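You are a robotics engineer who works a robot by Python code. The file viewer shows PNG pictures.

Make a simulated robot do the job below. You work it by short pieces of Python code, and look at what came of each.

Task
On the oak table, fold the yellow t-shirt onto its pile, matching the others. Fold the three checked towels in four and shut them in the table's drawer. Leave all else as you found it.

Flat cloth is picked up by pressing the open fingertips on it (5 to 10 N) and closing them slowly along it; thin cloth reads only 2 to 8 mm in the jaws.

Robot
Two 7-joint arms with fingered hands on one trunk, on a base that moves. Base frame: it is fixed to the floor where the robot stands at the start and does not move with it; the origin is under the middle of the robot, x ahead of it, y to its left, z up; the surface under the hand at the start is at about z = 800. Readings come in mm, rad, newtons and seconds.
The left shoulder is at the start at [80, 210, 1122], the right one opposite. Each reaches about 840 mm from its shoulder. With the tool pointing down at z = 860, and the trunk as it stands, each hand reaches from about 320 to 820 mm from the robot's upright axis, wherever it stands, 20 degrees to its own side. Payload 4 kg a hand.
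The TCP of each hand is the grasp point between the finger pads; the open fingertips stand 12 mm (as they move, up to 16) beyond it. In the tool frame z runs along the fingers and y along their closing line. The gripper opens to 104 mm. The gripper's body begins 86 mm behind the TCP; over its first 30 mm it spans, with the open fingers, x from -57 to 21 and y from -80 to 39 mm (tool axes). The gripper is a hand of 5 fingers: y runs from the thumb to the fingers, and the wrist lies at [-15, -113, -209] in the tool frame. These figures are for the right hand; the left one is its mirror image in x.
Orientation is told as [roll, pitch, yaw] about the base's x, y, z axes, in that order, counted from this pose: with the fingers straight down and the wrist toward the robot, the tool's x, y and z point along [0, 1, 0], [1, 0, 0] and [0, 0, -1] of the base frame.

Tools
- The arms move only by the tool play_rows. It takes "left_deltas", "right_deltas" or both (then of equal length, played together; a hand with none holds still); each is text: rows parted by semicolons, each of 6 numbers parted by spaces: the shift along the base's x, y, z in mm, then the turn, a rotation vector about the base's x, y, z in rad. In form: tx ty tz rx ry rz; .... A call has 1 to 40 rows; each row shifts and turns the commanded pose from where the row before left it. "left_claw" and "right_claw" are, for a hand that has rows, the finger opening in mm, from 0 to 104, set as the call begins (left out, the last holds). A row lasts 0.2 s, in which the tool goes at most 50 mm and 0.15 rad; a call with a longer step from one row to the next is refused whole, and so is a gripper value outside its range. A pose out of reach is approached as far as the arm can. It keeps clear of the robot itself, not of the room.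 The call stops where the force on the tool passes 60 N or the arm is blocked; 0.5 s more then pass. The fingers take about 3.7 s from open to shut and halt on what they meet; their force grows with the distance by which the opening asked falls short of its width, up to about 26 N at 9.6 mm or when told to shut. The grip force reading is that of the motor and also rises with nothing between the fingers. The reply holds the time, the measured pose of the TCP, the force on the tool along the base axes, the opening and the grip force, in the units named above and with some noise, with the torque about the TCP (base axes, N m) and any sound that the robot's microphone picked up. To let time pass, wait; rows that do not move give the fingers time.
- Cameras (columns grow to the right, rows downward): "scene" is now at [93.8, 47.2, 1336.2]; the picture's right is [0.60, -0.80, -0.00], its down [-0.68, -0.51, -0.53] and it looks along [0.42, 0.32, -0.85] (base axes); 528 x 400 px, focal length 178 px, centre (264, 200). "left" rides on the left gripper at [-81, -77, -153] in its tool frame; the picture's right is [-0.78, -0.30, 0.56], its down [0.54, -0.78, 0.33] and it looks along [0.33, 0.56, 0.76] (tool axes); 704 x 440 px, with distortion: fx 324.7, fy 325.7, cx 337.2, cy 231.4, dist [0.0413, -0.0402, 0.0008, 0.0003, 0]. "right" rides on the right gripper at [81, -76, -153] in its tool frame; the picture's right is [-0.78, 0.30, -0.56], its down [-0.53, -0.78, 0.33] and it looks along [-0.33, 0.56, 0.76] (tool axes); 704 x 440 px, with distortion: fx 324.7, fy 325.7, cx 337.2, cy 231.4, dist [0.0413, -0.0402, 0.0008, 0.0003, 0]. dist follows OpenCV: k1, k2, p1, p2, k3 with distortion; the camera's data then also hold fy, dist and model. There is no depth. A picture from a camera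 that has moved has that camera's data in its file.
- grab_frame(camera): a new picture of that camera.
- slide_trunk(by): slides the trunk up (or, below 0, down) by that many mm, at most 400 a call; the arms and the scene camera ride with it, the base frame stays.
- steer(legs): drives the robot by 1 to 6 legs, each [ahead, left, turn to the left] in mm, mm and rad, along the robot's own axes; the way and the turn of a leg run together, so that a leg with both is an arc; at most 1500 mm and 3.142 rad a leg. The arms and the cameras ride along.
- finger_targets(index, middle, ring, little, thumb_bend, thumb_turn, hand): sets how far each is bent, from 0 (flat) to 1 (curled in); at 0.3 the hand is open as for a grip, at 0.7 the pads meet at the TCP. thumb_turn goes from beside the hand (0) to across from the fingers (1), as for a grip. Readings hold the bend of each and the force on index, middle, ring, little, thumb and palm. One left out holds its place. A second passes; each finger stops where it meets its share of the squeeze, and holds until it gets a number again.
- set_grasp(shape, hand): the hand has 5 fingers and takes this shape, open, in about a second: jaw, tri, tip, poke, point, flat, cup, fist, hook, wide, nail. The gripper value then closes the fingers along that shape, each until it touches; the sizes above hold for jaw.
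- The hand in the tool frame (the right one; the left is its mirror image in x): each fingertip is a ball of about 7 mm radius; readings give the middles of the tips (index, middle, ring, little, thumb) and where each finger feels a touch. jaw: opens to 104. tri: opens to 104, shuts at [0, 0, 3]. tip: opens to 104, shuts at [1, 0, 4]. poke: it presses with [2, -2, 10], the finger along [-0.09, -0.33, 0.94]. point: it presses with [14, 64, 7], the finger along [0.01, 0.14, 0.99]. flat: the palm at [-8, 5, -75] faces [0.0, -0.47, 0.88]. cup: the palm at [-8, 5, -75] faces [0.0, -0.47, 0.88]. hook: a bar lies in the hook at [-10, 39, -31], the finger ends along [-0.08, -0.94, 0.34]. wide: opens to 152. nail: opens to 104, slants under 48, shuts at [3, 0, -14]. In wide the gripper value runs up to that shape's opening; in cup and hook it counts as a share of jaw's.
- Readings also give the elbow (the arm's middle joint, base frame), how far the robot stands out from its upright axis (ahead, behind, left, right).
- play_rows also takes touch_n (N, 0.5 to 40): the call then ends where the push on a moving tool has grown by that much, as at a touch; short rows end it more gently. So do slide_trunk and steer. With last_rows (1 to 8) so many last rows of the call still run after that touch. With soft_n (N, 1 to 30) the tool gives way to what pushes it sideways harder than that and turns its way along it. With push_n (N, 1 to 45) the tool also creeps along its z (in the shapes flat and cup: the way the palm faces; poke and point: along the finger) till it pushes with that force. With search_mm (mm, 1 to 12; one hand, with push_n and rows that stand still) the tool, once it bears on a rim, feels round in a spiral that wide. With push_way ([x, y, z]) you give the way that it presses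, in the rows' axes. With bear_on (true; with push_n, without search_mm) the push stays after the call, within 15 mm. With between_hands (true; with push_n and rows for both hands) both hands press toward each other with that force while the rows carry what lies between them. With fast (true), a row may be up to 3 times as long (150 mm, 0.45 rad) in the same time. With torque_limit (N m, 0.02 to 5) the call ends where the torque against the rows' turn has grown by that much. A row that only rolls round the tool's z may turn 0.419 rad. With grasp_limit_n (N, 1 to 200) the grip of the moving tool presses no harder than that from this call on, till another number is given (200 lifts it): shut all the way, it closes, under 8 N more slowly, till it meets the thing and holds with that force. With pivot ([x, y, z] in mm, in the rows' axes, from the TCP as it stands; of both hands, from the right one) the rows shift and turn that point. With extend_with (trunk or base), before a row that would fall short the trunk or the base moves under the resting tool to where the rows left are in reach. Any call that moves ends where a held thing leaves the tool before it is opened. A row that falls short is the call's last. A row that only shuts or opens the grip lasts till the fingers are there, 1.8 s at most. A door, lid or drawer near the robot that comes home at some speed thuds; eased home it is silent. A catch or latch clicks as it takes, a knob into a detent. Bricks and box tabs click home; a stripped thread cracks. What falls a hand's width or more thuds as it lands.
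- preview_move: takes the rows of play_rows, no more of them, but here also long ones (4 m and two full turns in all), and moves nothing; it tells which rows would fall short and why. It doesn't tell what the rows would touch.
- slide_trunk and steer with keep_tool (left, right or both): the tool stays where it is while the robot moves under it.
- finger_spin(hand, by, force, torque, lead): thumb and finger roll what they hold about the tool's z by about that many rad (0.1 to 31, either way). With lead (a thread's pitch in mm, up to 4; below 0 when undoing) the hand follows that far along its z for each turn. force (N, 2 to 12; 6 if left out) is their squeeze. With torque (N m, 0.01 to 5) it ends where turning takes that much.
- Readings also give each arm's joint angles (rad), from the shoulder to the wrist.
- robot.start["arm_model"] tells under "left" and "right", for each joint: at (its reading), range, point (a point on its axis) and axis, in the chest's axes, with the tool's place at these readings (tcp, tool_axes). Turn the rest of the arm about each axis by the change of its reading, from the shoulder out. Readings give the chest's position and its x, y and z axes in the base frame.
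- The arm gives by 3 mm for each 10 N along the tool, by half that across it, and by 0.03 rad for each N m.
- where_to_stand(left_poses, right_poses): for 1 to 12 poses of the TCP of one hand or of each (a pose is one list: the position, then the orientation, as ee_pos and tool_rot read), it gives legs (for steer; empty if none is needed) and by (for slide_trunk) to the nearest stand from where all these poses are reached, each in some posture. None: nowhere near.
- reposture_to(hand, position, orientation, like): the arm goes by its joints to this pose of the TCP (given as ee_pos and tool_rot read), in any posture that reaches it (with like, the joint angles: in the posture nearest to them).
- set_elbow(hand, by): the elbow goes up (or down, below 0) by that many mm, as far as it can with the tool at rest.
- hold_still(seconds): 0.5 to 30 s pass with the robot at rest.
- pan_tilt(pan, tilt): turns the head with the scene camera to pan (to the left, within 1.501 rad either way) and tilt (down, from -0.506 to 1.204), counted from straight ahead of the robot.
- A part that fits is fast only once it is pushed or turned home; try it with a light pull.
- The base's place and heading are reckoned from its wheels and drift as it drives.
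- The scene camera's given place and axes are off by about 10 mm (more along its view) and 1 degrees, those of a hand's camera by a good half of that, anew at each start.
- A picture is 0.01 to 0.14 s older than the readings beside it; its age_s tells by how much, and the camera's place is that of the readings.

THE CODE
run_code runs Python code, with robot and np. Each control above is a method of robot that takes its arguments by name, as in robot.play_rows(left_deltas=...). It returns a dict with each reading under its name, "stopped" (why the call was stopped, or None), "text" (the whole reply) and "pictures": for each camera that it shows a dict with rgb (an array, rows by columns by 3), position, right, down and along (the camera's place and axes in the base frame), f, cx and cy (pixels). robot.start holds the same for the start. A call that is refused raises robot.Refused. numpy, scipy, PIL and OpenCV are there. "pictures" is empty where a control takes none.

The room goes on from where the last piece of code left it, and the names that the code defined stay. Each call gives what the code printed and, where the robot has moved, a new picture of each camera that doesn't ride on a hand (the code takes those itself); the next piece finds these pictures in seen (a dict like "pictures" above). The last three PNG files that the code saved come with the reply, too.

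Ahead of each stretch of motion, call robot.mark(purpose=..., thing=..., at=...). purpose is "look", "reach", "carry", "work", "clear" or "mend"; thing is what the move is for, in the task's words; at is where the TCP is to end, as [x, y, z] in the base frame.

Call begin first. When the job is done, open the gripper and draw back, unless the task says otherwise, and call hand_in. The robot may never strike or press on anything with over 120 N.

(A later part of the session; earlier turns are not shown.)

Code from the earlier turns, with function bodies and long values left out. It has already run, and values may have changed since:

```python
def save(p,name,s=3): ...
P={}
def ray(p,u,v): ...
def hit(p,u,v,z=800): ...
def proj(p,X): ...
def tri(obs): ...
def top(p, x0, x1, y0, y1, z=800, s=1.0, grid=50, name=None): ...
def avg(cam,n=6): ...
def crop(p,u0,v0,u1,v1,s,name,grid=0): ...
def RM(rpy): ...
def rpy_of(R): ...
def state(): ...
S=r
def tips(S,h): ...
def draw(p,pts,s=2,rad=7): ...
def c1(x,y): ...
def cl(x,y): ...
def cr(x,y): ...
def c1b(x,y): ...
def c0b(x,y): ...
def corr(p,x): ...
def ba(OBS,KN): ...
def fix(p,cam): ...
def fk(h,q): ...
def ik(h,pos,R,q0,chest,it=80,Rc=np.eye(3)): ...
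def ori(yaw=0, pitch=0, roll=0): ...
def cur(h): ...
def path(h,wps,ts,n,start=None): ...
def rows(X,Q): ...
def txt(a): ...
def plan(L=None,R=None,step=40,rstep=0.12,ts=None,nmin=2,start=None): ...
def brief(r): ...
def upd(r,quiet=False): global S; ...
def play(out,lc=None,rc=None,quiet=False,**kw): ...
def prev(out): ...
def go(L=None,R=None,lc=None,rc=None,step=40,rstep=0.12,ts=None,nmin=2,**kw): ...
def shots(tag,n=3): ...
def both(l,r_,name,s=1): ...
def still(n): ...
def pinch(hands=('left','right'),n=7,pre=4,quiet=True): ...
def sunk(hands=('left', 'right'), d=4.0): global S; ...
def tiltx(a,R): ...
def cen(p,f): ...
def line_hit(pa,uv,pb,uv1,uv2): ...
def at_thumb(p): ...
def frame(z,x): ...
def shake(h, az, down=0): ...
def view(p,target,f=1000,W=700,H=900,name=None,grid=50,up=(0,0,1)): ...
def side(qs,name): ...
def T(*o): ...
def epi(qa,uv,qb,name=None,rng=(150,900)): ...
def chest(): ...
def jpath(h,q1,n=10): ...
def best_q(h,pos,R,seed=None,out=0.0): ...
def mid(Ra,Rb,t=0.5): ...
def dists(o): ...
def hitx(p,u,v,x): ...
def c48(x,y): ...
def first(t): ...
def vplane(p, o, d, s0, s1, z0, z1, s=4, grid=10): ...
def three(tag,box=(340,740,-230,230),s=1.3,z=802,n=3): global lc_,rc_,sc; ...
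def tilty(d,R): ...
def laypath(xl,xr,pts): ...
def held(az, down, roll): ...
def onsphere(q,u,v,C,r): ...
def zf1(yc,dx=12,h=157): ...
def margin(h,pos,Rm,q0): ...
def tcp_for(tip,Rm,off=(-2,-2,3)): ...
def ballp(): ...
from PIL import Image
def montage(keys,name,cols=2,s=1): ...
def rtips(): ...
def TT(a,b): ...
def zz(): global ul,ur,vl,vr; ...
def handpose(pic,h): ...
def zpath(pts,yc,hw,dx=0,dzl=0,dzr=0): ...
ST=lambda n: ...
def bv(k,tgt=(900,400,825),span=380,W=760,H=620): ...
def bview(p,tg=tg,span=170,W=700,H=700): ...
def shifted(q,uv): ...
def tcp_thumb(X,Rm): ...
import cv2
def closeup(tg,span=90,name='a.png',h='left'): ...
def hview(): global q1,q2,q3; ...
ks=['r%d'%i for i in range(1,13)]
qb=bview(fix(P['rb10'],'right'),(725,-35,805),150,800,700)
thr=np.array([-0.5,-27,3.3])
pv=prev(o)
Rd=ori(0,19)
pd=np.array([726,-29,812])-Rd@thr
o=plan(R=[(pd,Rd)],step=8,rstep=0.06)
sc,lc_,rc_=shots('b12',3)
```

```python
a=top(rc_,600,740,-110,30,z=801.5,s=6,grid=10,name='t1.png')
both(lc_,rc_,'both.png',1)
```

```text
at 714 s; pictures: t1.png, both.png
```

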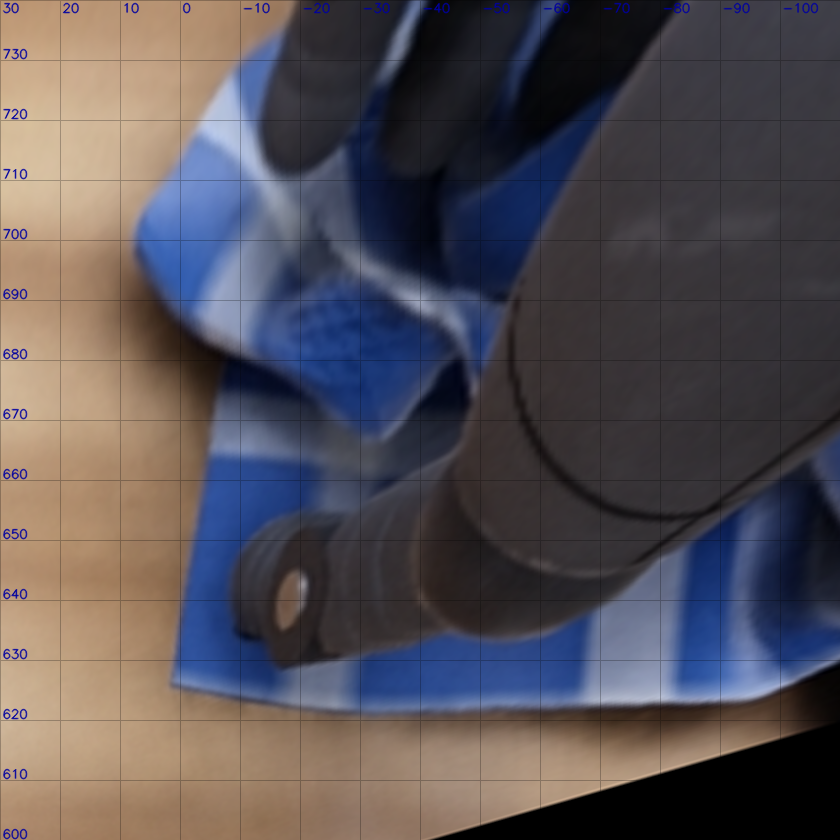

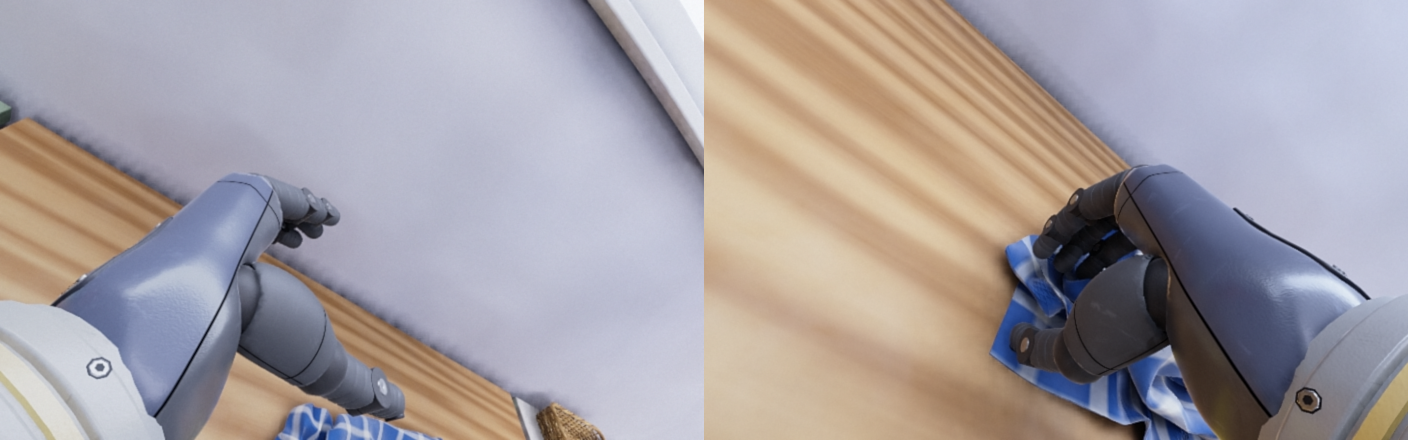

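```python
robot.mark(purpose='mend',thing='blue checked towel: pinch the drawn-out corner',at=[652,-17,813])
sunk(('right',),2)
Re=ori(-4,0)
p,Rm=cur('right')
o=plan(R=[(p+[0,0,14],Rm),((640,-15,838),ori(-2,9)),((626,-16,826),Re),((627,-16,815.5),Re),((652,-18,815),Re)],step=9,rstep=0.06)
pv=prev(o)
if 'every row is in reach' in pv['text']: play(o,rc=28)
sc,lc_,rc_=shots('b13',3)
print(tips(S,'right').round())
qa=closeup(cur('right')[0]+[0,0,-10],130,h='right')
```

```text
preview 14 rows: every row is in reach
right fingertips at the last pose, as now bent (base frame): [[677.0, -15.0, 808.0], [676.0, -32.0, 808.0], [676.0, -48.0, 811.0], [676.0, -64.0, 824.0], [622.0, -18.0, 809.0]]
t=717.5 stopped=None
 l: p=[693.0, 120.2, 1160.1] rot=[-1.313, 0.0, 0.431] F=[-1.8, 0.0, 0.1] w=96.0 g=0.0 ff=[0.0, 0.0, 0.0, 0.1, 0.0, 0.0] elb=[275.0, 189.0, 1015.0]
 r: p=[649.8, -18.9, 812.2] rot=[-0.003, 0.003, -0.068] F=[-4.5, -1.1, 2.2] w=29.8 g=0.0 ff=[0.0, 0.0, 0.0, 0.0, 0.1, 0.0] elb=[358.0, -270.0, 1044.0]
 base=[108.5, -139.5, -0.005] chest=[111.1, -135.8, 1278.7]
[[672. -15. 808.]
 [670. -32. 808.]
 [669. -48. 811.]
 [671. -62. 824.]
 [628. -17. 809.]]
at 718 s; pictures: scene, a.png
```

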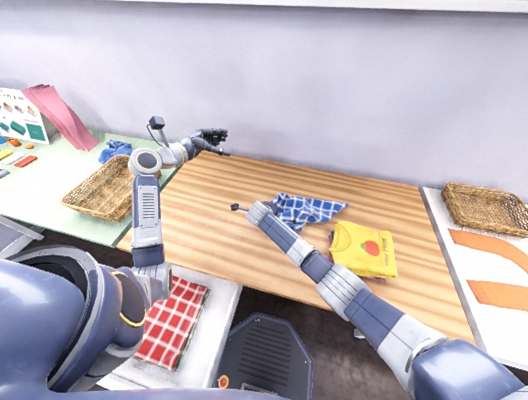

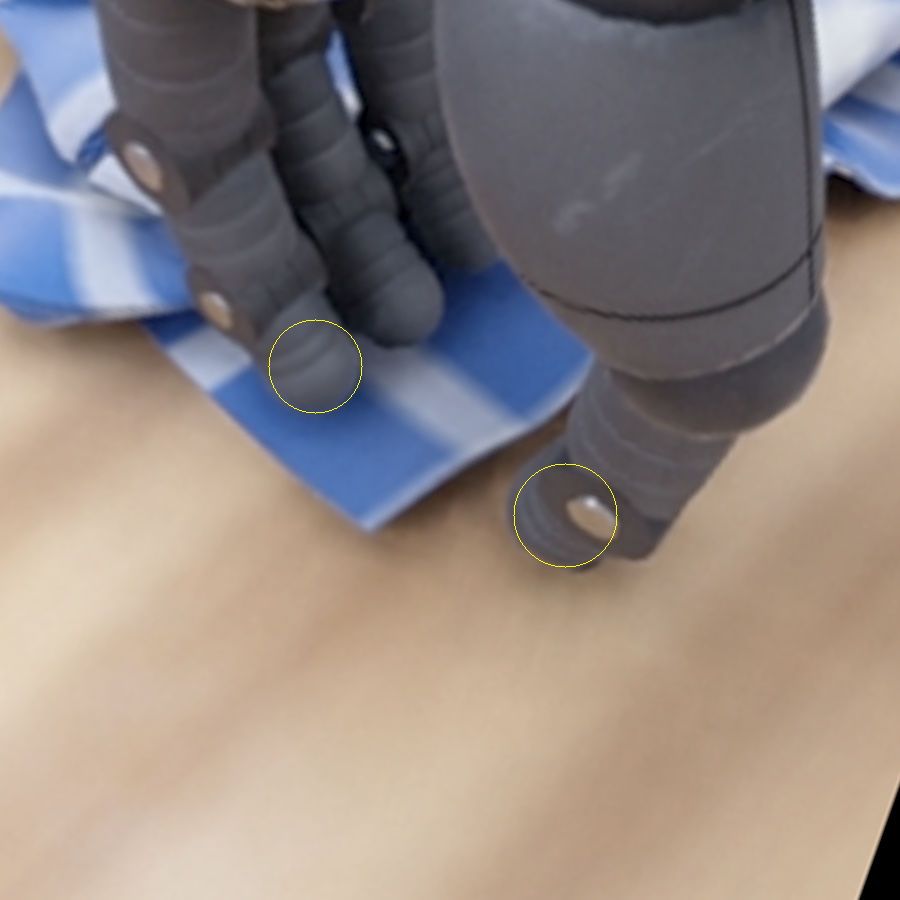

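```python
upd(robot.play_rows(right_deltas='0 0 5 0 0 0; 0 0 0 0 0 0; 7 0 0 0 0 0; 8 0 0 0 0 0; 7 0 0 0 0 0'))
sc,lc_,rc_=shots('b14',3)
print(tips(S,'right').round())
qa=closeup(cur('right')[0]+[0,0,-10],130,h='right')
a=top(rc_,620,760,-100,40,z=801.5,s=5,grid=10,name='t1.png')
```

```text
t=721.6 stopped=None
 l: p=[693.1, 120.1, 1160.1] rot=[-1.313, 0.0, 0.431] F=[-1.8, 0.0, 0.1] w=96.0 g=0.0 ff=[0.0, 0.0, 0.0, 0.0, 0.0, 0.0] elb=[275.0, 189.0, 1015.0]
 r: p=[671.3, -18.8, 816.3] rot=[-0.003, 0.005, -0.068] F=[-2.4, 2.0, -2.1] w=28.8 g=0.0 ff=[0.0, 0.1, 0.0, 0.1, 0.1, 0.0] elb=[370.0, -261.0, 1056.0]
 base=[108.5, -139.5, -0.005] chest=[111.5, -135.7, 1278.6]
[[693. -14. 812.]
 [692. -32. 812.]
 [691. -47. 816.]
 [692. -62. 828.]
 [650. -17. 813.]]
at 722 s; pictures: scene, a.png, t1.png
```

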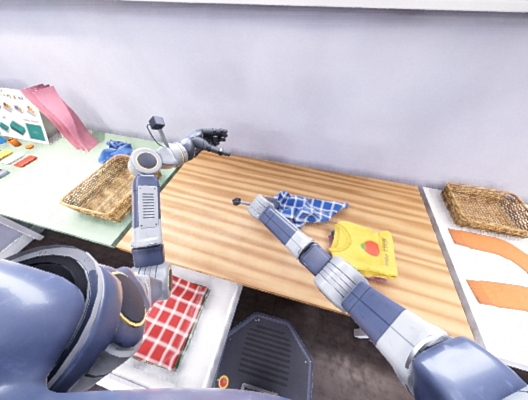

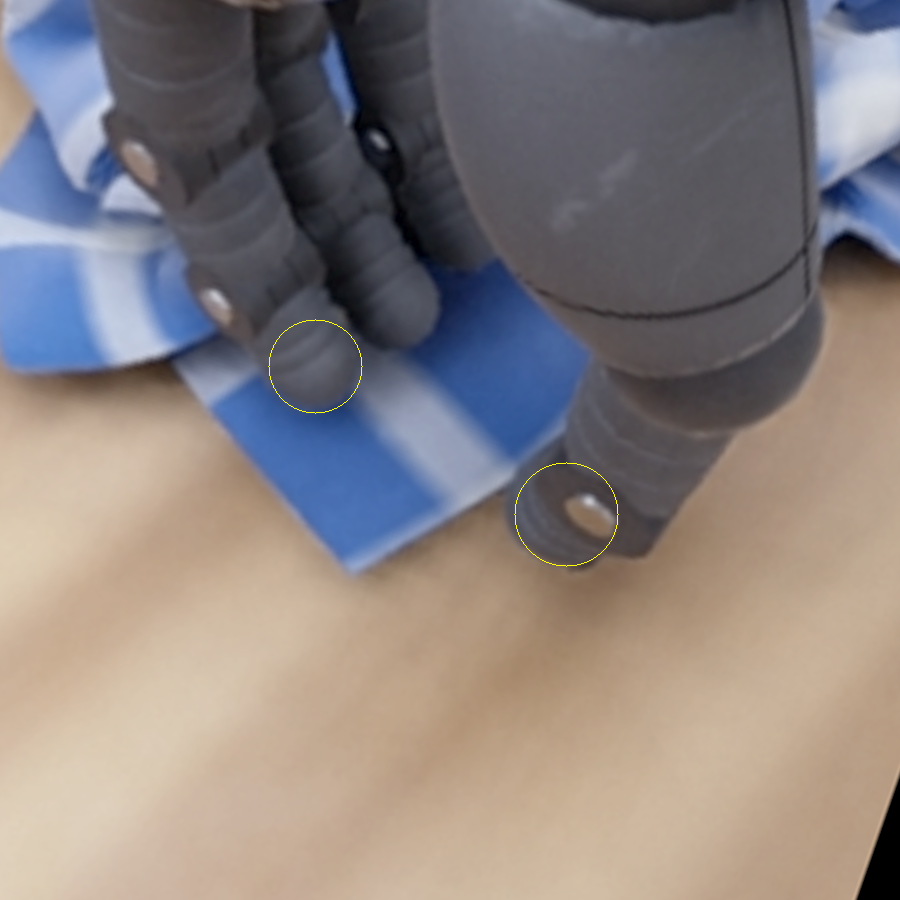

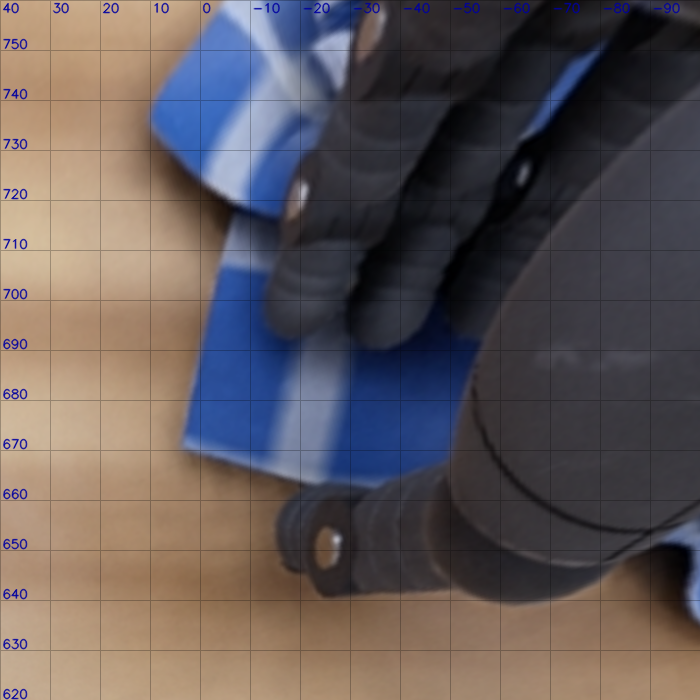

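```python
Rf=tiltx(-12,ori(-8,0)); print(Rf.round(2))
pf=np.array([686,-20.5,818.])
print((pf+Rf@np.array([5.5,19,4])).round(1),(pf+Rf@np.array([-11,19,4.3])).round(1),(pf+Rf@np.array([-0.5,-19.5,3.4])).round(1))
o=plan(R=[((671,-19,842),Re),((686,-21,842),Rf),(pf,Rf)],step=10,rstep=0.06)
pv=prev(o)
```

```text
[[ 0.14  0.99  0.  ]
 [ 0.97 -0.14 -0.21]
 [-0.21  0.03 -0.98]]
[705.6 -18.6 813.5] [703.3 -34.6 816.6] [666.6 -19.  814.2]
preview 11 rows: every row is in reach
right fingertips at the last pose, as now bent (base frame): [[708.0, -19.0, 814.0], [706.0, -35.0, 817.0], [704.0, -50.0, 824.0], [703.0, -62.0, 839.0], [665.0, -19.0, 815.0]]
at 724 s; pictures: scene
```

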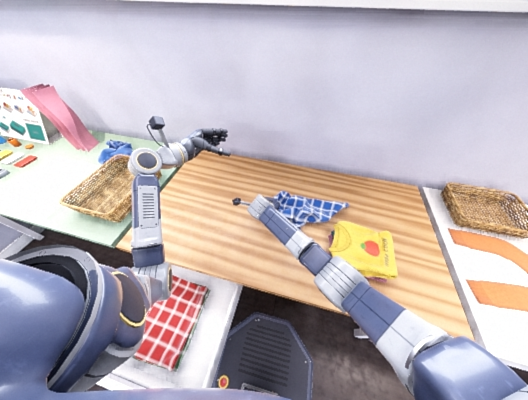

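```python
sc,lc_,rc_=shots('c0',3)
print(S['right_ee_pos'],S['right_tool_rot'],tips(S,'right').round(0))
both(lc_,rc_,'both.png')
closeup((680,-15,803),150,'a.png','right')
ims=[top(p,560,860,-420,80,803,1.5,50) for p in (sc,)]
Image.fromarray(np.hstack(ims)).save('top.png')
```

```text
[671.3, -18.8, 816.3] [-0.003, 0.005, -0.068] [[693. -14. 812.]
 [692. -32. 812.]
 [691. -47. 816.]
 [692. -62. 828.]
 [650. -17. 813.]]
at 727 s; pictures: both.png, a.png, top.png
```

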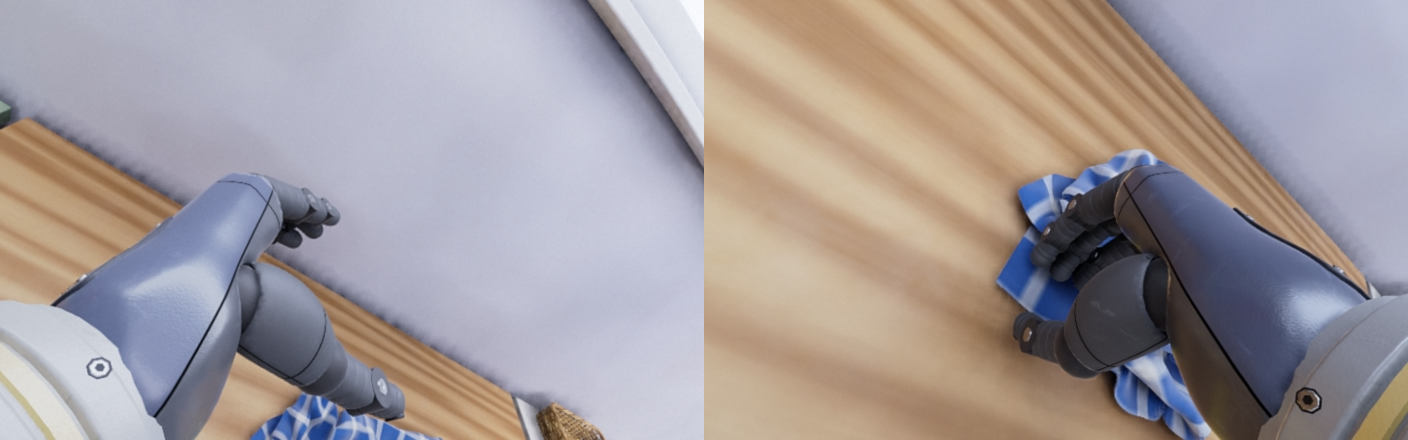

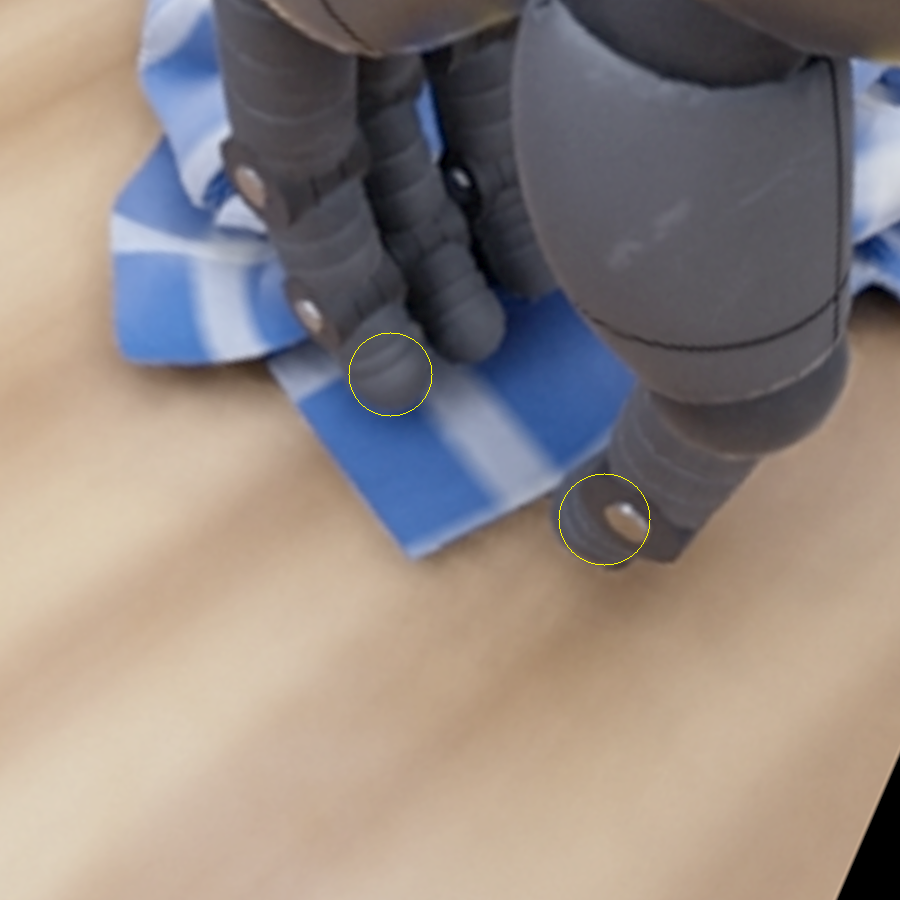

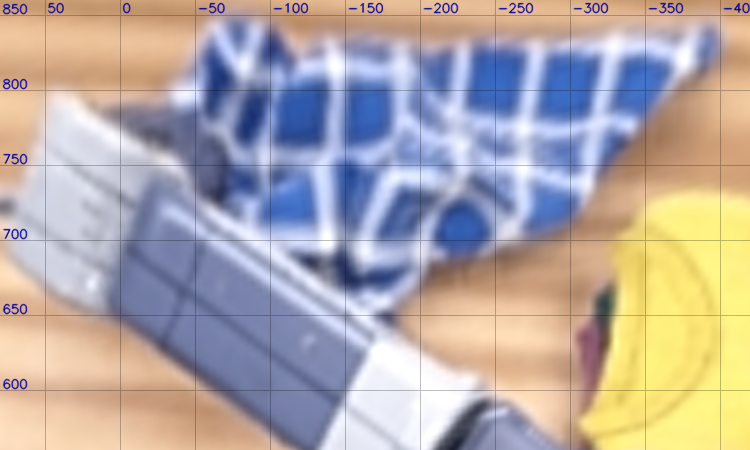

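```python
robot.mark(purpose='mend',thing='blue checked towel',at=[686,-18,816])
Rf=tiltx(-12,ori(-8,0)); pf=(686,-18,818)
o=plan(R=[((673,-18,838),Re),((685,-18,838),Rf),(pf,Rf)],step=10,rstep=0.06)
pv=prev(o)
if 'every row is in reach' in pv['text']:
    r=play(o,rc=24)
    sc,lc_,rc_=shots('c1',3)
    print(tips(S,'right').round(0))
    both(lc_,rc_,'both.png'); closeup((685,-15,803),130,'a.png','right')
```

```text
preview 10 rows: every row is in reach
right fingertips at the last pose, as now bent (base frame): [[708.0, -16.0, 814.0], [706.0, -33.0, 817.0], [705.0, -48.0, 824.0], [703.0, -60.0, 839.0], [665.0, -16.0, 815.0]]
t=730.3 stopped=None
 l: p=[693.1, 120.1, 1160.0] rot=[-1.313, 0.0, 0.431] F=[-2.0, -0.3, 0.4] w=96.0 g=0.0 ff=[0.0, 0.0, 0.0, 0.0, 0.0, 0.0] elb=[275.0, 189.0, 1015.0]
 r: p=[686.5, -18.8, 817.8] rot=[-0.206, -0.03, -0.136] F=[-1.4, 2.0, 0.2] w=22.5 g=0.1 ff=[0.0, 0.0, 0.0, 0.1, 0.0, 0.0] elb=[385.0, -199.0, 1107.0]
 base=[108.5, -139.5, -0.005] chest=[111.5, -135.5, 1278.6]
[[706. -16. 813.]
 [704. -33. 816.]
 [703. -47. 824.]
 [702. -61. 839.]
 [666. -17. 815.]]
at 731 s; pictures: scene, both.png, a.png
```

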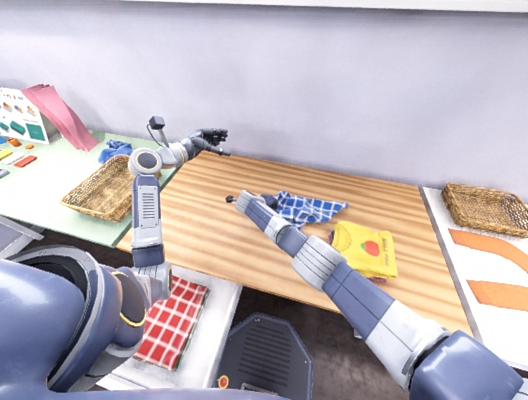

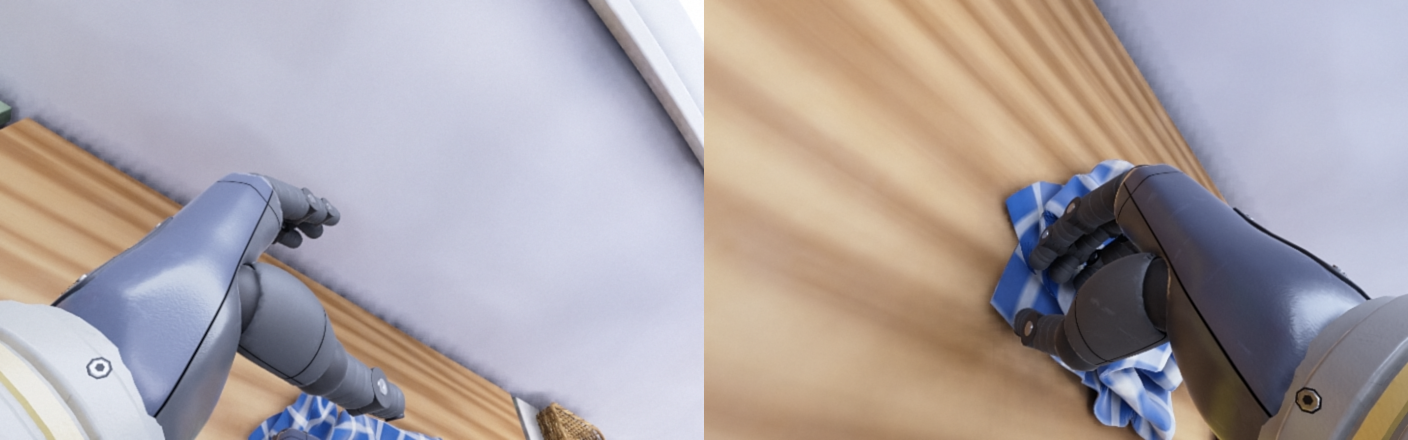

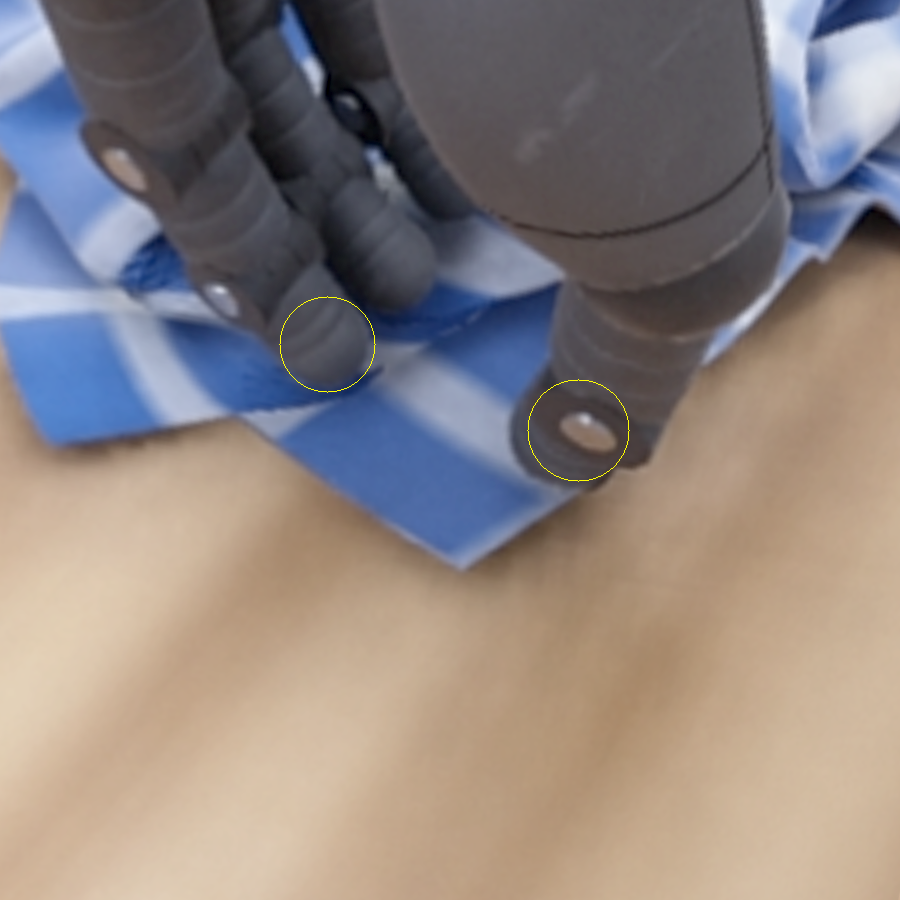

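```python
r=upd(robot.play_rows(right_deltas=ST(4),push_n=8,push_way=[0,0,-1],bear_on=True))
sc,lc_,rc_=shots('c2',2)
print(tips(S,'right').round(1))
closeup((685,-15,803),130,'a.png','right')
```

```text
t=734.0 stopped=None
 l: p=[692.5, 119.6, 1160.3] rot=[-1.313, -0.002, 0.431] F=[-1.8, -0.3, 0.5] w=96.0 g=0.1 ff=[0.0, 0.1, 0.1, 0.0, 0.0, 0.1] elb=[275.0, 189.0, 1015.0]
 r: p=[687.8, -17.8, 814.4] rot=[-0.204, -0.038, -0.136] F=[-1.5, -2.4, 8.8] w=21.3 g=0.0 ff=[0.0, 0.0, 0.0, 0.0, 0.0, 0.0] elb=[384.0, -192.0, 1113.0]
 base=[108.5, -139.6, -0.005] chest=[110.3, -136.1, 1278.8]
[[706.7 -15.2 810. ]
 [704.  -32.4 813.3]
 [703.8 -45.7 820.7]
 [703.2 -59.9 835.5]
 [667.8 -16.1 811.1]]
at 735 s; pictures: scene, a.png
```

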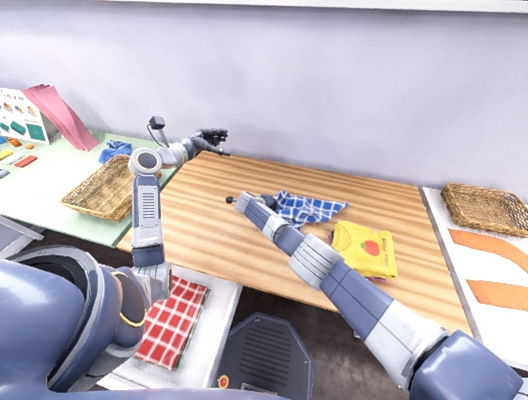

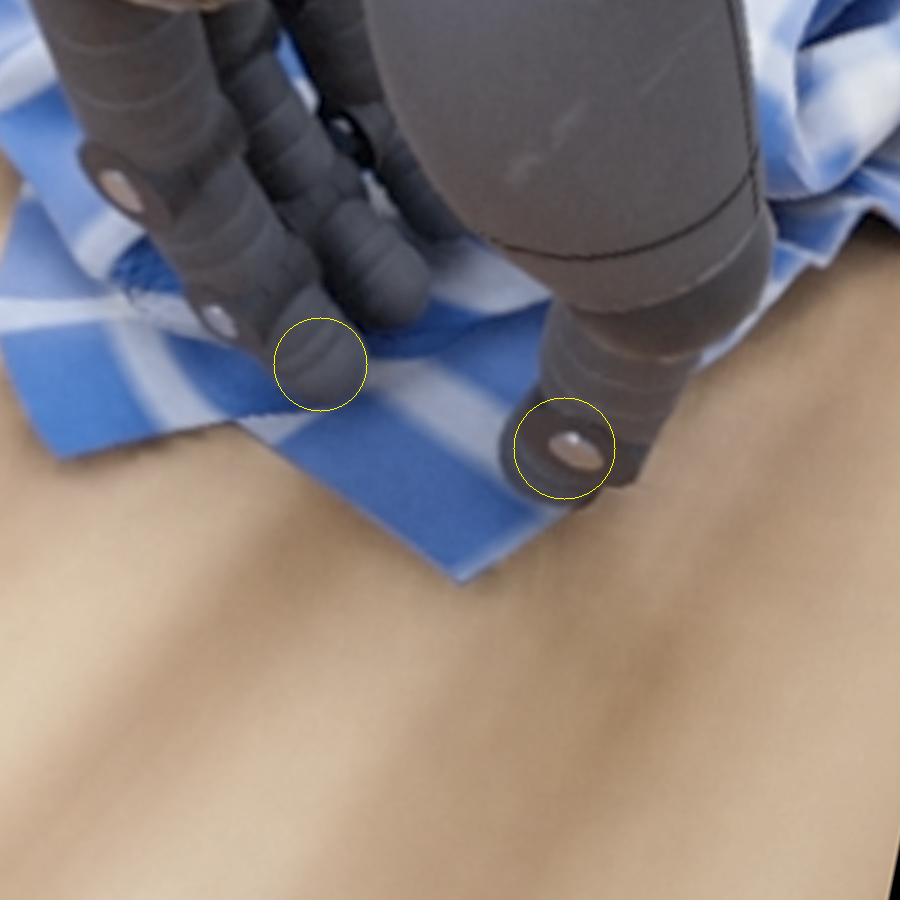

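```python
r=upd(robot.play_rows(right_deltas=ST(2),right_claw=0,push_n=8,push_way=[0,0,-1]))
sc,lc_,rc_=shots('c3',2)
print(tips(S,'right').round(1))
closeup((685,-15,803),130,'a.png','right')
```

```text
t=738.0 stopped=None
 l: p=[692.8, 120.0, 1160.3] rot=[-1.313, 0.0, 0.431] F=[-1.9, -0.5, 0.5] w=96.0 g=0.1 ff=[0.0, 0.0, 0.0, 0.0, 0.1, 0.0] elb=[275.0, 189.0, 1015.0]
 r: p=[689.2, -16.7, 814.3] rot=[-0.203, -0.038, -0.134] F=[-0.4, 1.6, 8.0] w=0.0 g=26.1 ff=[0.1, 0.0, 0.0, 0.0, 0.1, 0.0] elb=[385.0, -191.0, 1114.0]
 base=[108.5, -139.5, -0.005] chest=[110.8, -135.8, 1278.7]
[[700.9 -13.1 810.1]
 [688.7 -28.8 811.9]
 [686.5 -42.7 819.6]
 [685.7 -55.7 834.3]
 [691.2 -16.2 811.9]]
at 738 s; pictures: scene, a.png
```

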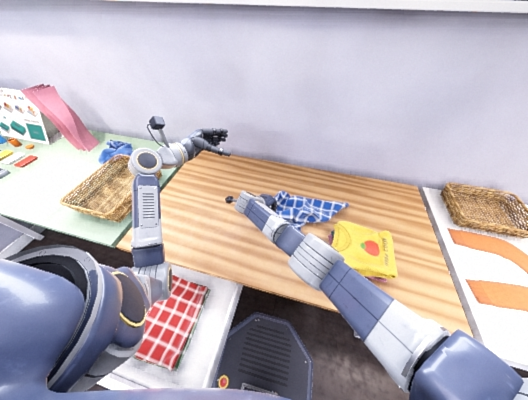

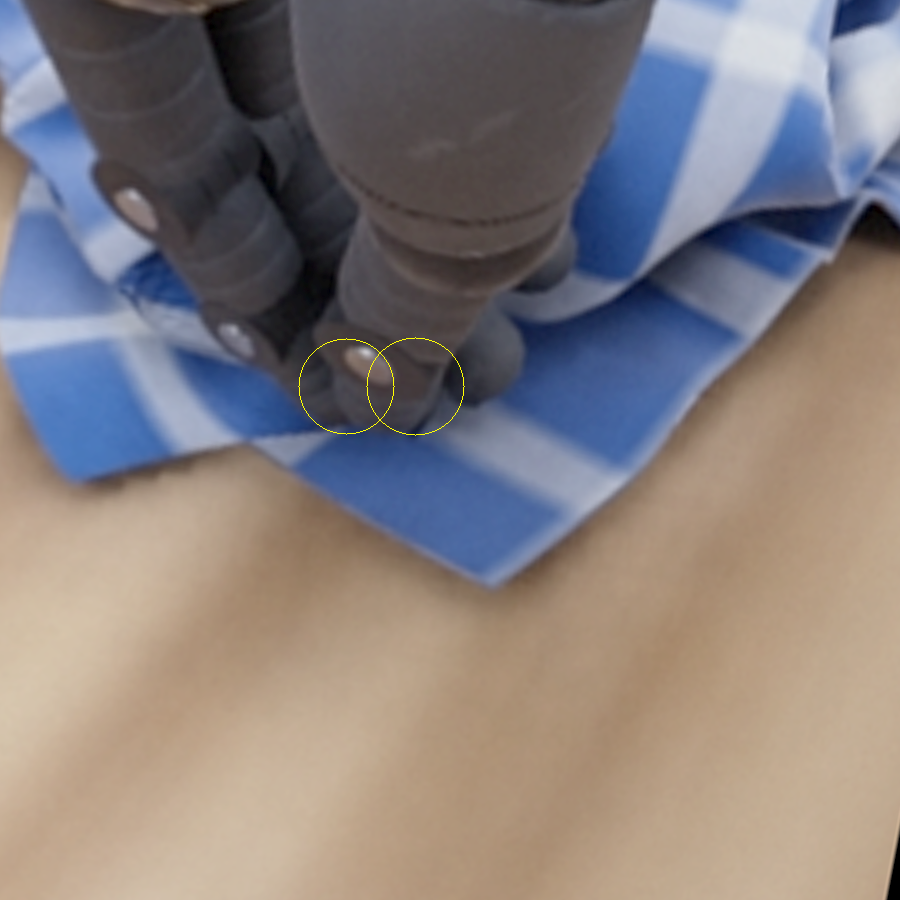

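```python
print(r['text'])
im=top(rc_,630,760,-130,50,803,5,10); Image.fromarray(im).save('top.png')
p0,R0_=cur('right')
for yaw in (-30,-45,-60,-75):
    for pit,tx in ((0,0),(0,-12),(0,12)):
        Rt=tiltx(tx,ori(yaw,pit))
        o=plan(R=[((685,-20,835),None),((678,-25,830),Rt),((678,-25,814),Rt)],step=20,rstep=0.1)
        pv=robot.preview_move(right_deltas=txt(o['right']))
        print(yaw,tx,pv['text'].split('\n')[0][:260])
```

```text
clock: 738.0
left_ee_pos: [692.8, 120.0, 1160.3]
left_tool_rot: [-1.313, 0.0, 0.431]
left_ft_force: [-1.9, -0.5, 0.5]
left_mean force: [-1.9, -0.43, 0.55]
left_torque: [0.06, -0.19, 0.38]
left_grip_width: 96.0
left_grasp_force: 0.1
left_shape: jaw
left_bend: [0.3, 0.3, 0.3, 0.31, 0.35, 0.97]
left_finger forces: [0.0, 0.0, 0.0, 0.0, 0.1, 0.0]
left_fingertips: [[-5.8, 57.9, 3.0], [11.5, 58.6, 3.7], [27.7, 58.4, 0.1], [42.9, 56.8, -19.6], [0.9, -58.9, 1.0]]
left_joint angles: [0.874, 0.562, -0.449, 1.676, 1.187, -1.105, 0.688]
left_elbow: [275.0, 189.0, 1015.0]
right_ee_pos: [689.2, -16.7, 814.3]
right_tool_rot: [-0.203, -0.038, -0.134]
right_ft_force: [-0.4, 1.6, 8.0]
right_mean force: [-0.95, 0.87, 7.92]
right_torque: [-0.38, -0.31, -0.07]
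right_grip_width: 0.0
right_grasp_force: 26.1
right_shape: jaw
right_bend: [0.67, 0.71, 0.72, 0.72, 0.7, 1.0]
right_finger forces: [0.1, 0.0, 0.0, 0.0, 0.1, 0.0]
right_fingertips: [[6.0, 10.9, 3.5], [-11.3, 1.0, 4.8], [-26.7, 1.0, 0.1], [-42.3, 2.5, -11.6], [1.2, 1.8, 2.3]]
right_joint angles: [-0.717, 1.044, -0.607, 0.178, -0.218, -1.051, 1.248]
right_elbow: [385.0, -191.0, 1114.0]
right joints allow a turn about the tool's z of: [0.0, -1.396]
trunk travel left (down, up): [-654.0, 186.0]
robot x, y, heading: [108.5, -139.5, -0.005]
stands out: [650.0, 270.0, 460.0, 300.0]
chest position: [110.8, -135.8, 1278.7]
chest axes: [[1.0, -0.0018, -0.002], [0.0018, 1.0, -0.0013], [0.002, 0.0013, 1.0]]
head pan, tilt: [0.251, 0.901]
-30 0 every row is in reach
-30 -12 right hand would fall short: row 5, 6, 7 (row 5: joint 4 at its end (1 is at the shoulder); short by 2.0 mm and 0.052 rad; the last pose is in reach with the trunk moved by -50.0 mm; with extend_with the robot looks for a place from which the rows are in reach
-30 12 every row is in reach
-45 0 right hand would fall short: row 8, 9 (row 8: joint 4 at its end (1 is at the shoulder); short by 2.0 mm and 0.052 rad; the last pose is in reach with the trunk moved by -50.0 mm; with extend_with the robot looks for a place from which the rows are in reach)
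-45 -12 right hand would fall short: row 5, 6, 7, 8, 9 (row 5: joint 4 at its end (1 is at the shoulder); short by 1.0 mm and 0.105 rad; the last pose is in reach with the trunk moved by -150.0 mm; with extend_with the robot looks for a place from which the rows are i
-45 12 every row is in reach
-60 0 right hand would fall short: row 7, 8, 9, 10, 11, 12 (row 7: joint 4 at its end (1 is at the shoulder); short by 2.0 mm and 0.105 rad; the last pose is in reach with the trunk moved by -200.0 mm; with extend_with the robot looks for a place from which the rows
-60 -12 right hand would fall short: row 5, 6, 7, 8, 9, 10, 11 (row 5: joint 4 at its end (1 is at the shoulder); short by 1.0 mm and 0.087 rad; no clear posture reaches the last pose from here; it does with the base 71.0 mm ahead and 71.0 to the left and the trunk mo
-60 12 right hand would fall short: row 13 (row 13: joint 4 at its end (1 is at the shoulder); short by 9.0 mm and 0.0 rad; the last pose is in reach with the trunk moved by -50.0 mm; with extend_with the robot looks for a place from which the rows are in reach)
-75 0 right hand would fall short: row 6, 7, 8, 9, 10, 11, 12, 14 (row 6: joint 4 at its end (1 is at the shoulder); short by 1.0 mm and 0.105 rad; no clear posture reaches the last pose from here; it does with the base 100.0 mm ahead and 0.0 to the left and the tru
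-75 -12 right hand would fall short: row 5, 6, 7, 8, 9, 10, 11, 12, 13, 14 (row 5: joint 4 at its end (1 is at the shoulder); short by 2.0 mm and 0.052 rad; no clear posture reaches the last pose from here; it does with the base 71.0 mm ahead and 71.0 to the left and 
-75 12 right hand would fall short: row 8, 9, 10, 11, 12, 13, 15 (row 8: joint 4 at its end (1 is at the shoulder); short by 1.0 mm and 0.105 rad; the last pose is in reach with the trunk moved by -100.0 mm; with extend_with the robot looks for a place from which the
at 741 s; pictures: scene, top.png
```

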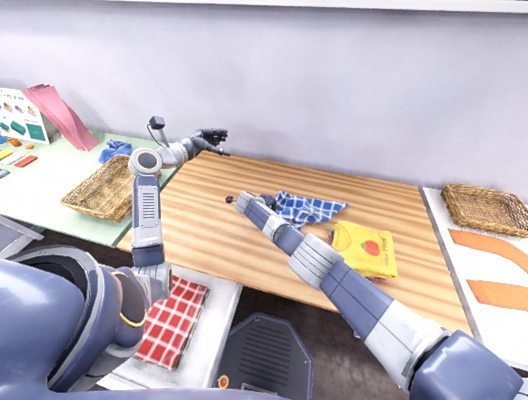

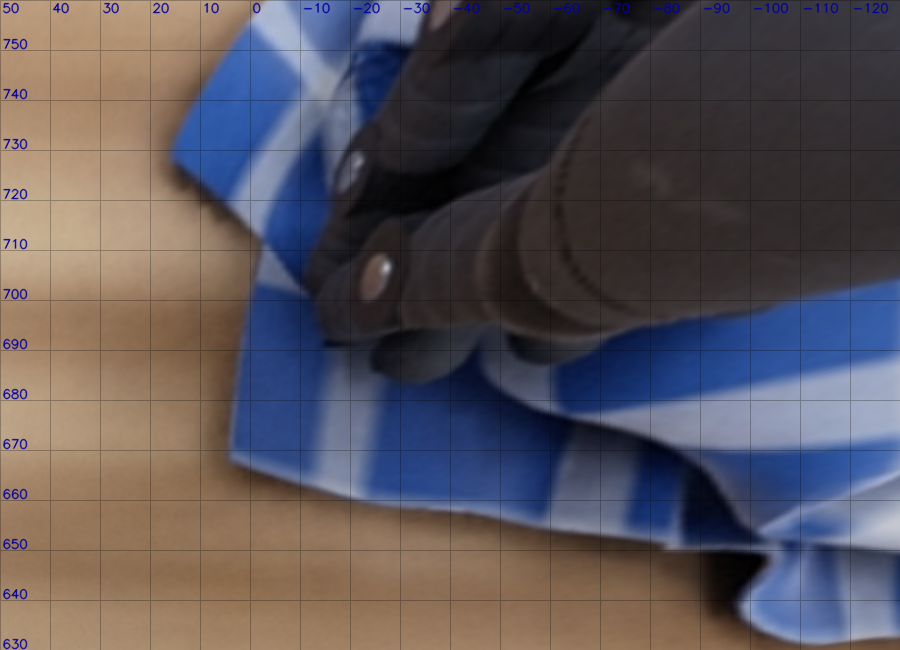

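```python
sunk(('right',),2.5)
Rg=tiltx(-12,ori(-8,8))
p,Rc=cur('right')
o=plan(R=[(p+[0,0,9],None)],step=5)
r=play(o,quiet=True)
o=plan(R=[((684,-16,821),Rg),((684,-16,817),Rg)],step=2,rstep=0.03)
pv=prev(o)
if 'every row is in reach' in pv['text']:
    r=play(o,rc=23,quiet=True); print(tips(S,'right').round(1),S['right_torque'],S['right_ft_force'])
    r=upd(robot.play_rows(right_deltas=ST(4),push_n=8,push_way=[0,0,-1],bear_on=True))
    sc,lc_,rc_=shots('c4',2)
    print(tips(S,'right').round(1),S['right_torque'])
    closeup((685,-15,803),130,'a.png','right')
```

```text
preview 8 rows: every row is in reach
right fingertips at the last pose, as now bent (base frame): [[699.0, -13.0, 814.0], [681.0, -23.0, 817.0], [680.0, -43.0, 823.0], [678.0, -55.0, 838.0], [691.0, -13.0, 817.0]]
[[703.6 -13.  814.2]
 [701.4 -29.9 818.3]
 [698.2 -44.6 825.5]
 [696.8 -55.8 840.2]
 [666.1 -14.5 810.5]] [-0.1, 0.0, 0.01] [-1.7, 1.4, 2.1]
t=747.4 stopped=None
 l: p=[692.3, 120.1, 1160.4] rot=[-1.313, -0.002, 0.431] F=[-1.9, -0.7, -0.2] w=96.0 g=0.0 ff=[0.1, 0.0, 0.0, 0.0, 0.0, 0.0] elb=[275.0, 189.0, 1015.0]
 r: p=[684.2, -14.4, 815.0] rot=[-0.208, -0.164, -0.108] F=[-3.1, 0.4, 7.0] w=23.8 g=0.2 ff=[0.1, 0.1, 0.0, 0.1, 3.8, 0.0] elb=[375.0, -207.0, 1090.0]
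 base=[108.4, -139.5, -0.005] chest=[110.1, -135.6, 1278.8]
[[703.8 -11.4 812.4]
 [701.6 -28.2 816.5]
 [698.4 -43.  823.7]
 [697.1 -54.1 838.4]
 [665.7 -15.4 809.6]] [-0.17, -0.11, 0.07]
at 748 s; pictures: scene, a.png
```

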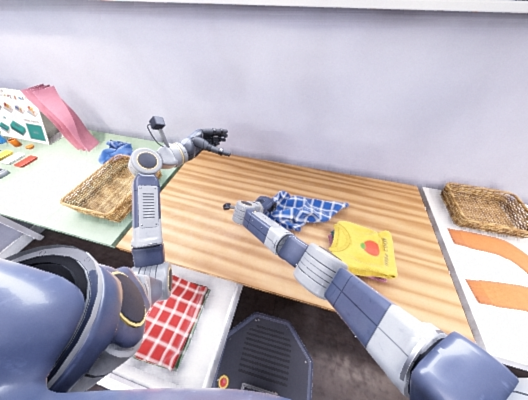

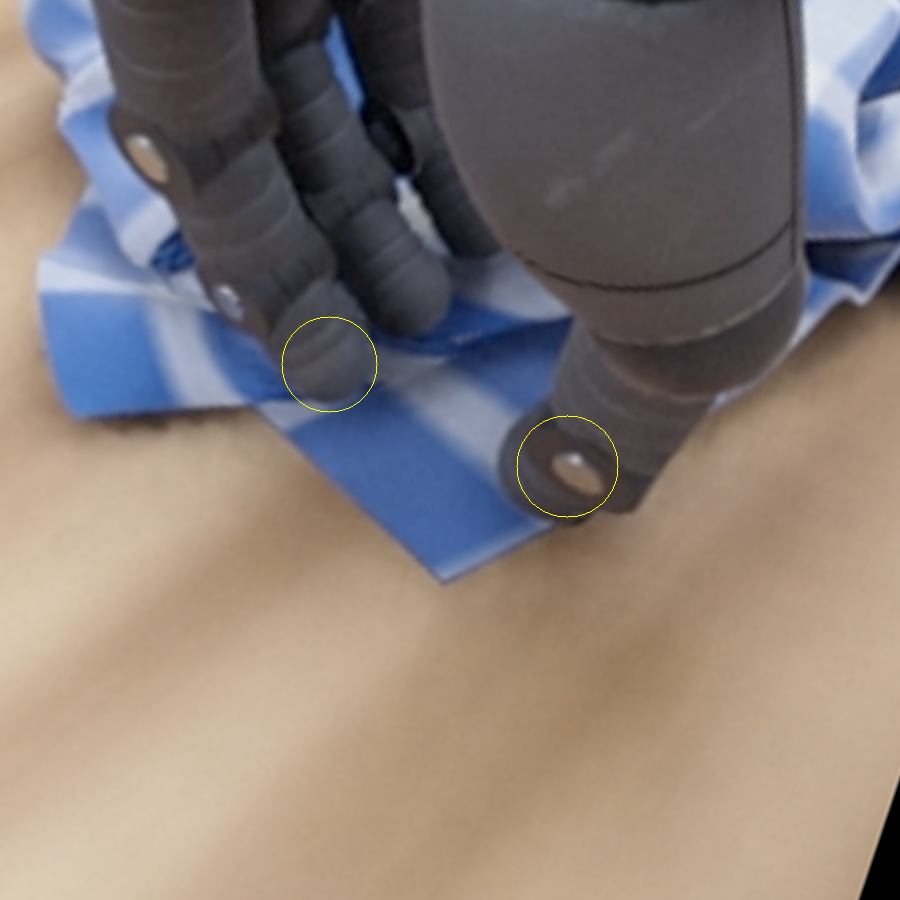

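```python
im=top(rc_,640,740,-80,30,802,8,10)
tp=tips(S,'right')
for t in tp[[0,1,4]]:
    cv2.circle(im,(int((30-t[1])*8),int((740-t[0])*8)),6,(255,255,0),-1)
Image.fromarray(im).save('top.png')
print([k for k in S.keys()]); print(S['text'][S['text'].find('right_finger forces'):][:500])
```

```text
['stopped', 'text', 'clock', 'left_ee_pos', 'left_tool_rot', 'left_ft_force', 'left_mean force', 'left_torque', 'left_grip_width', 'left_grasp_force', 'left_shape', 'left_bend', 'left_finger forces', 'left_fingertips', 'left_joint angles', 'left_elbow', 'right_ee_pos', 'right_tool_rot', 'right_ft_force', 'right_mean force', 'right_still pressing with', 'right_torque', 'right_grip_width', 'right_grasp_force', 'right_shape', 'right_bend', 'right_finger forces', 'right_fingertips', 'right_touch', 'right_joint angles', 'right_elbow', "right joints allow a turn about the tool's z of", 'trunk travel left (down, up)', 'robot x, y, heading', 'stands out', 'chest position', 'chest axes', 'head pan, tilt', 'pictures']
right_finger forces: [0.1, 0.1, 0.0, 0.1, 3.8, 0.0]
right_fingertips: [[6.2, 18.5, 4.5], [-11.3, 18.8, 4.0], [-27.5, 18.4, -0.1], [-41.5, 20.7, -12.0], [-2.4, -18.9, 2.9]]
right_touch: [-, -, -, -, [1.9, -22.0, 11.8]]
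right_joint angles: [-0.698, 0.944, -0.682, 0.337, -0.332, -1.103, 1.36]
right_elbow: [375.0, -207.0, 1090.0]
right joints allow a turn about the tool's z of: [0.0, -1.571]
trunk travel left (down, up): [-654.0, 186.0]
robot x, y, heading: [108.4, -139.5, -0.005]
stands out: [650.0
at 748 s; pictures: top.png
```

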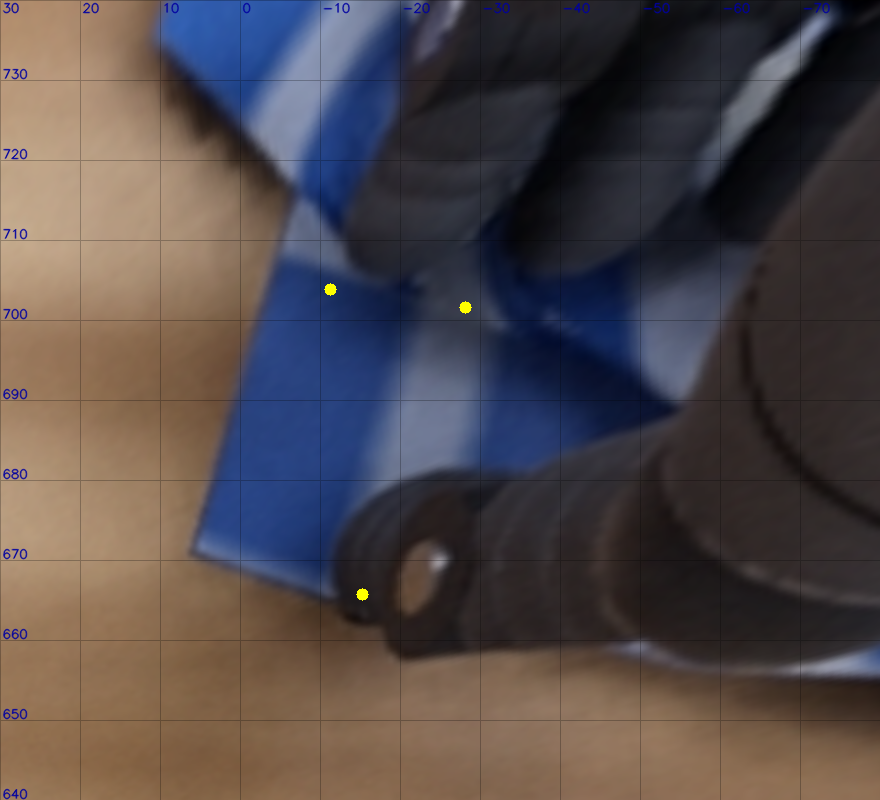

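```python
sunk(('right',),2.0)
Rg=tiltx(-12,ori(-8,2.5))
p,Rc=cur('right')
o=plan(R=[(p+[0,0,6],None),((687,-15.5,818.5),Rg)],step=3,rstep=0.04)
pv=prev(o)
if 'every row is in reach' in pv['text']:
    r=play(o,rc=20,quiet=True); print(tips(S,'right').round(1),S['right_torque'],S['right_ft_force'])
    r=upd(robot.play_rows(right_deltas=ST(6),push_n=10,push_way=[0,0,-1],bear_on=True))
    sc,lc_,rc_=shots('c5',2)
    print(tips(S,'right').round(1),S['right_torque'],S.get('right_touch'))
    closeup((685,-15,803),130,'a.png','right')
    im=top(rc_,640,740,-80,30,802,8,10)
    for t in tips(S,'right')[[0,1,4]]:
        cv2.circle(im,(int((30-t[1])*8),int((740-t[0])*8)),6,(255,255,0),-1)
    Image.fromarray(im).save('top.png')
```

```text
preview 5 rows: every row is in reach
right fingertips at the last pose, as now bent (base frame): [[704.0, -13.0, 811.0], [701.0, -30.0, 814.0], [694.0, -44.0, 821.0], [693.0, -57.0, 836.0], [674.0, -16.0, 813.0]]
[[705.1 -12.7 810.2]
 [702.  -29.7 813.6]
 [700.4 -44.3 821. ]
 [698.6 -57.3 836.8]
 [667.4 -14.3 810.5]] [-0.19, -0.19, 0.0] [-2.0, 0.8, 2.5]
t=753.0 stopped=None
 l: p=[692.4, 119.9, 1160.4] rot=[-1.313, -0.002, 0.431] F=[-1.8, -0.4, -0.2] w=96.0 g=0.1 ff=[0.0, 0.1, 0.1, 0.0, 0.0, 0.0] elb=[275.0, 189.0, 1015.0]
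 r: p=[686.1, -15.0, 813.4] rot=[-0.211, -0.073, -0.127] F=[-4.3, 0.0, 9.8] w=21.0 g=0.0 ff=[0.0, 0.1, 0.0, 0.1, 5.2, 0.0] elb=[381.0, -191.0, 1109.0]
 base=[108.4, -139.5, -0.005] chest=[109.8, -135.9, 1278.7]
[[704.7 -11.6 809.3]
 [701.6 -28.7 812.6]
 [700.1 -43.3 820. ]
 [698.4 -56.4 835.8]
 [667.6 -15.  809.5]] [-0.21, 0.04, 0.02] [None, None, None, None, [2.3, -22.0, 12.2]]
at 754 s; pictures: scene, a.png, top.png
```

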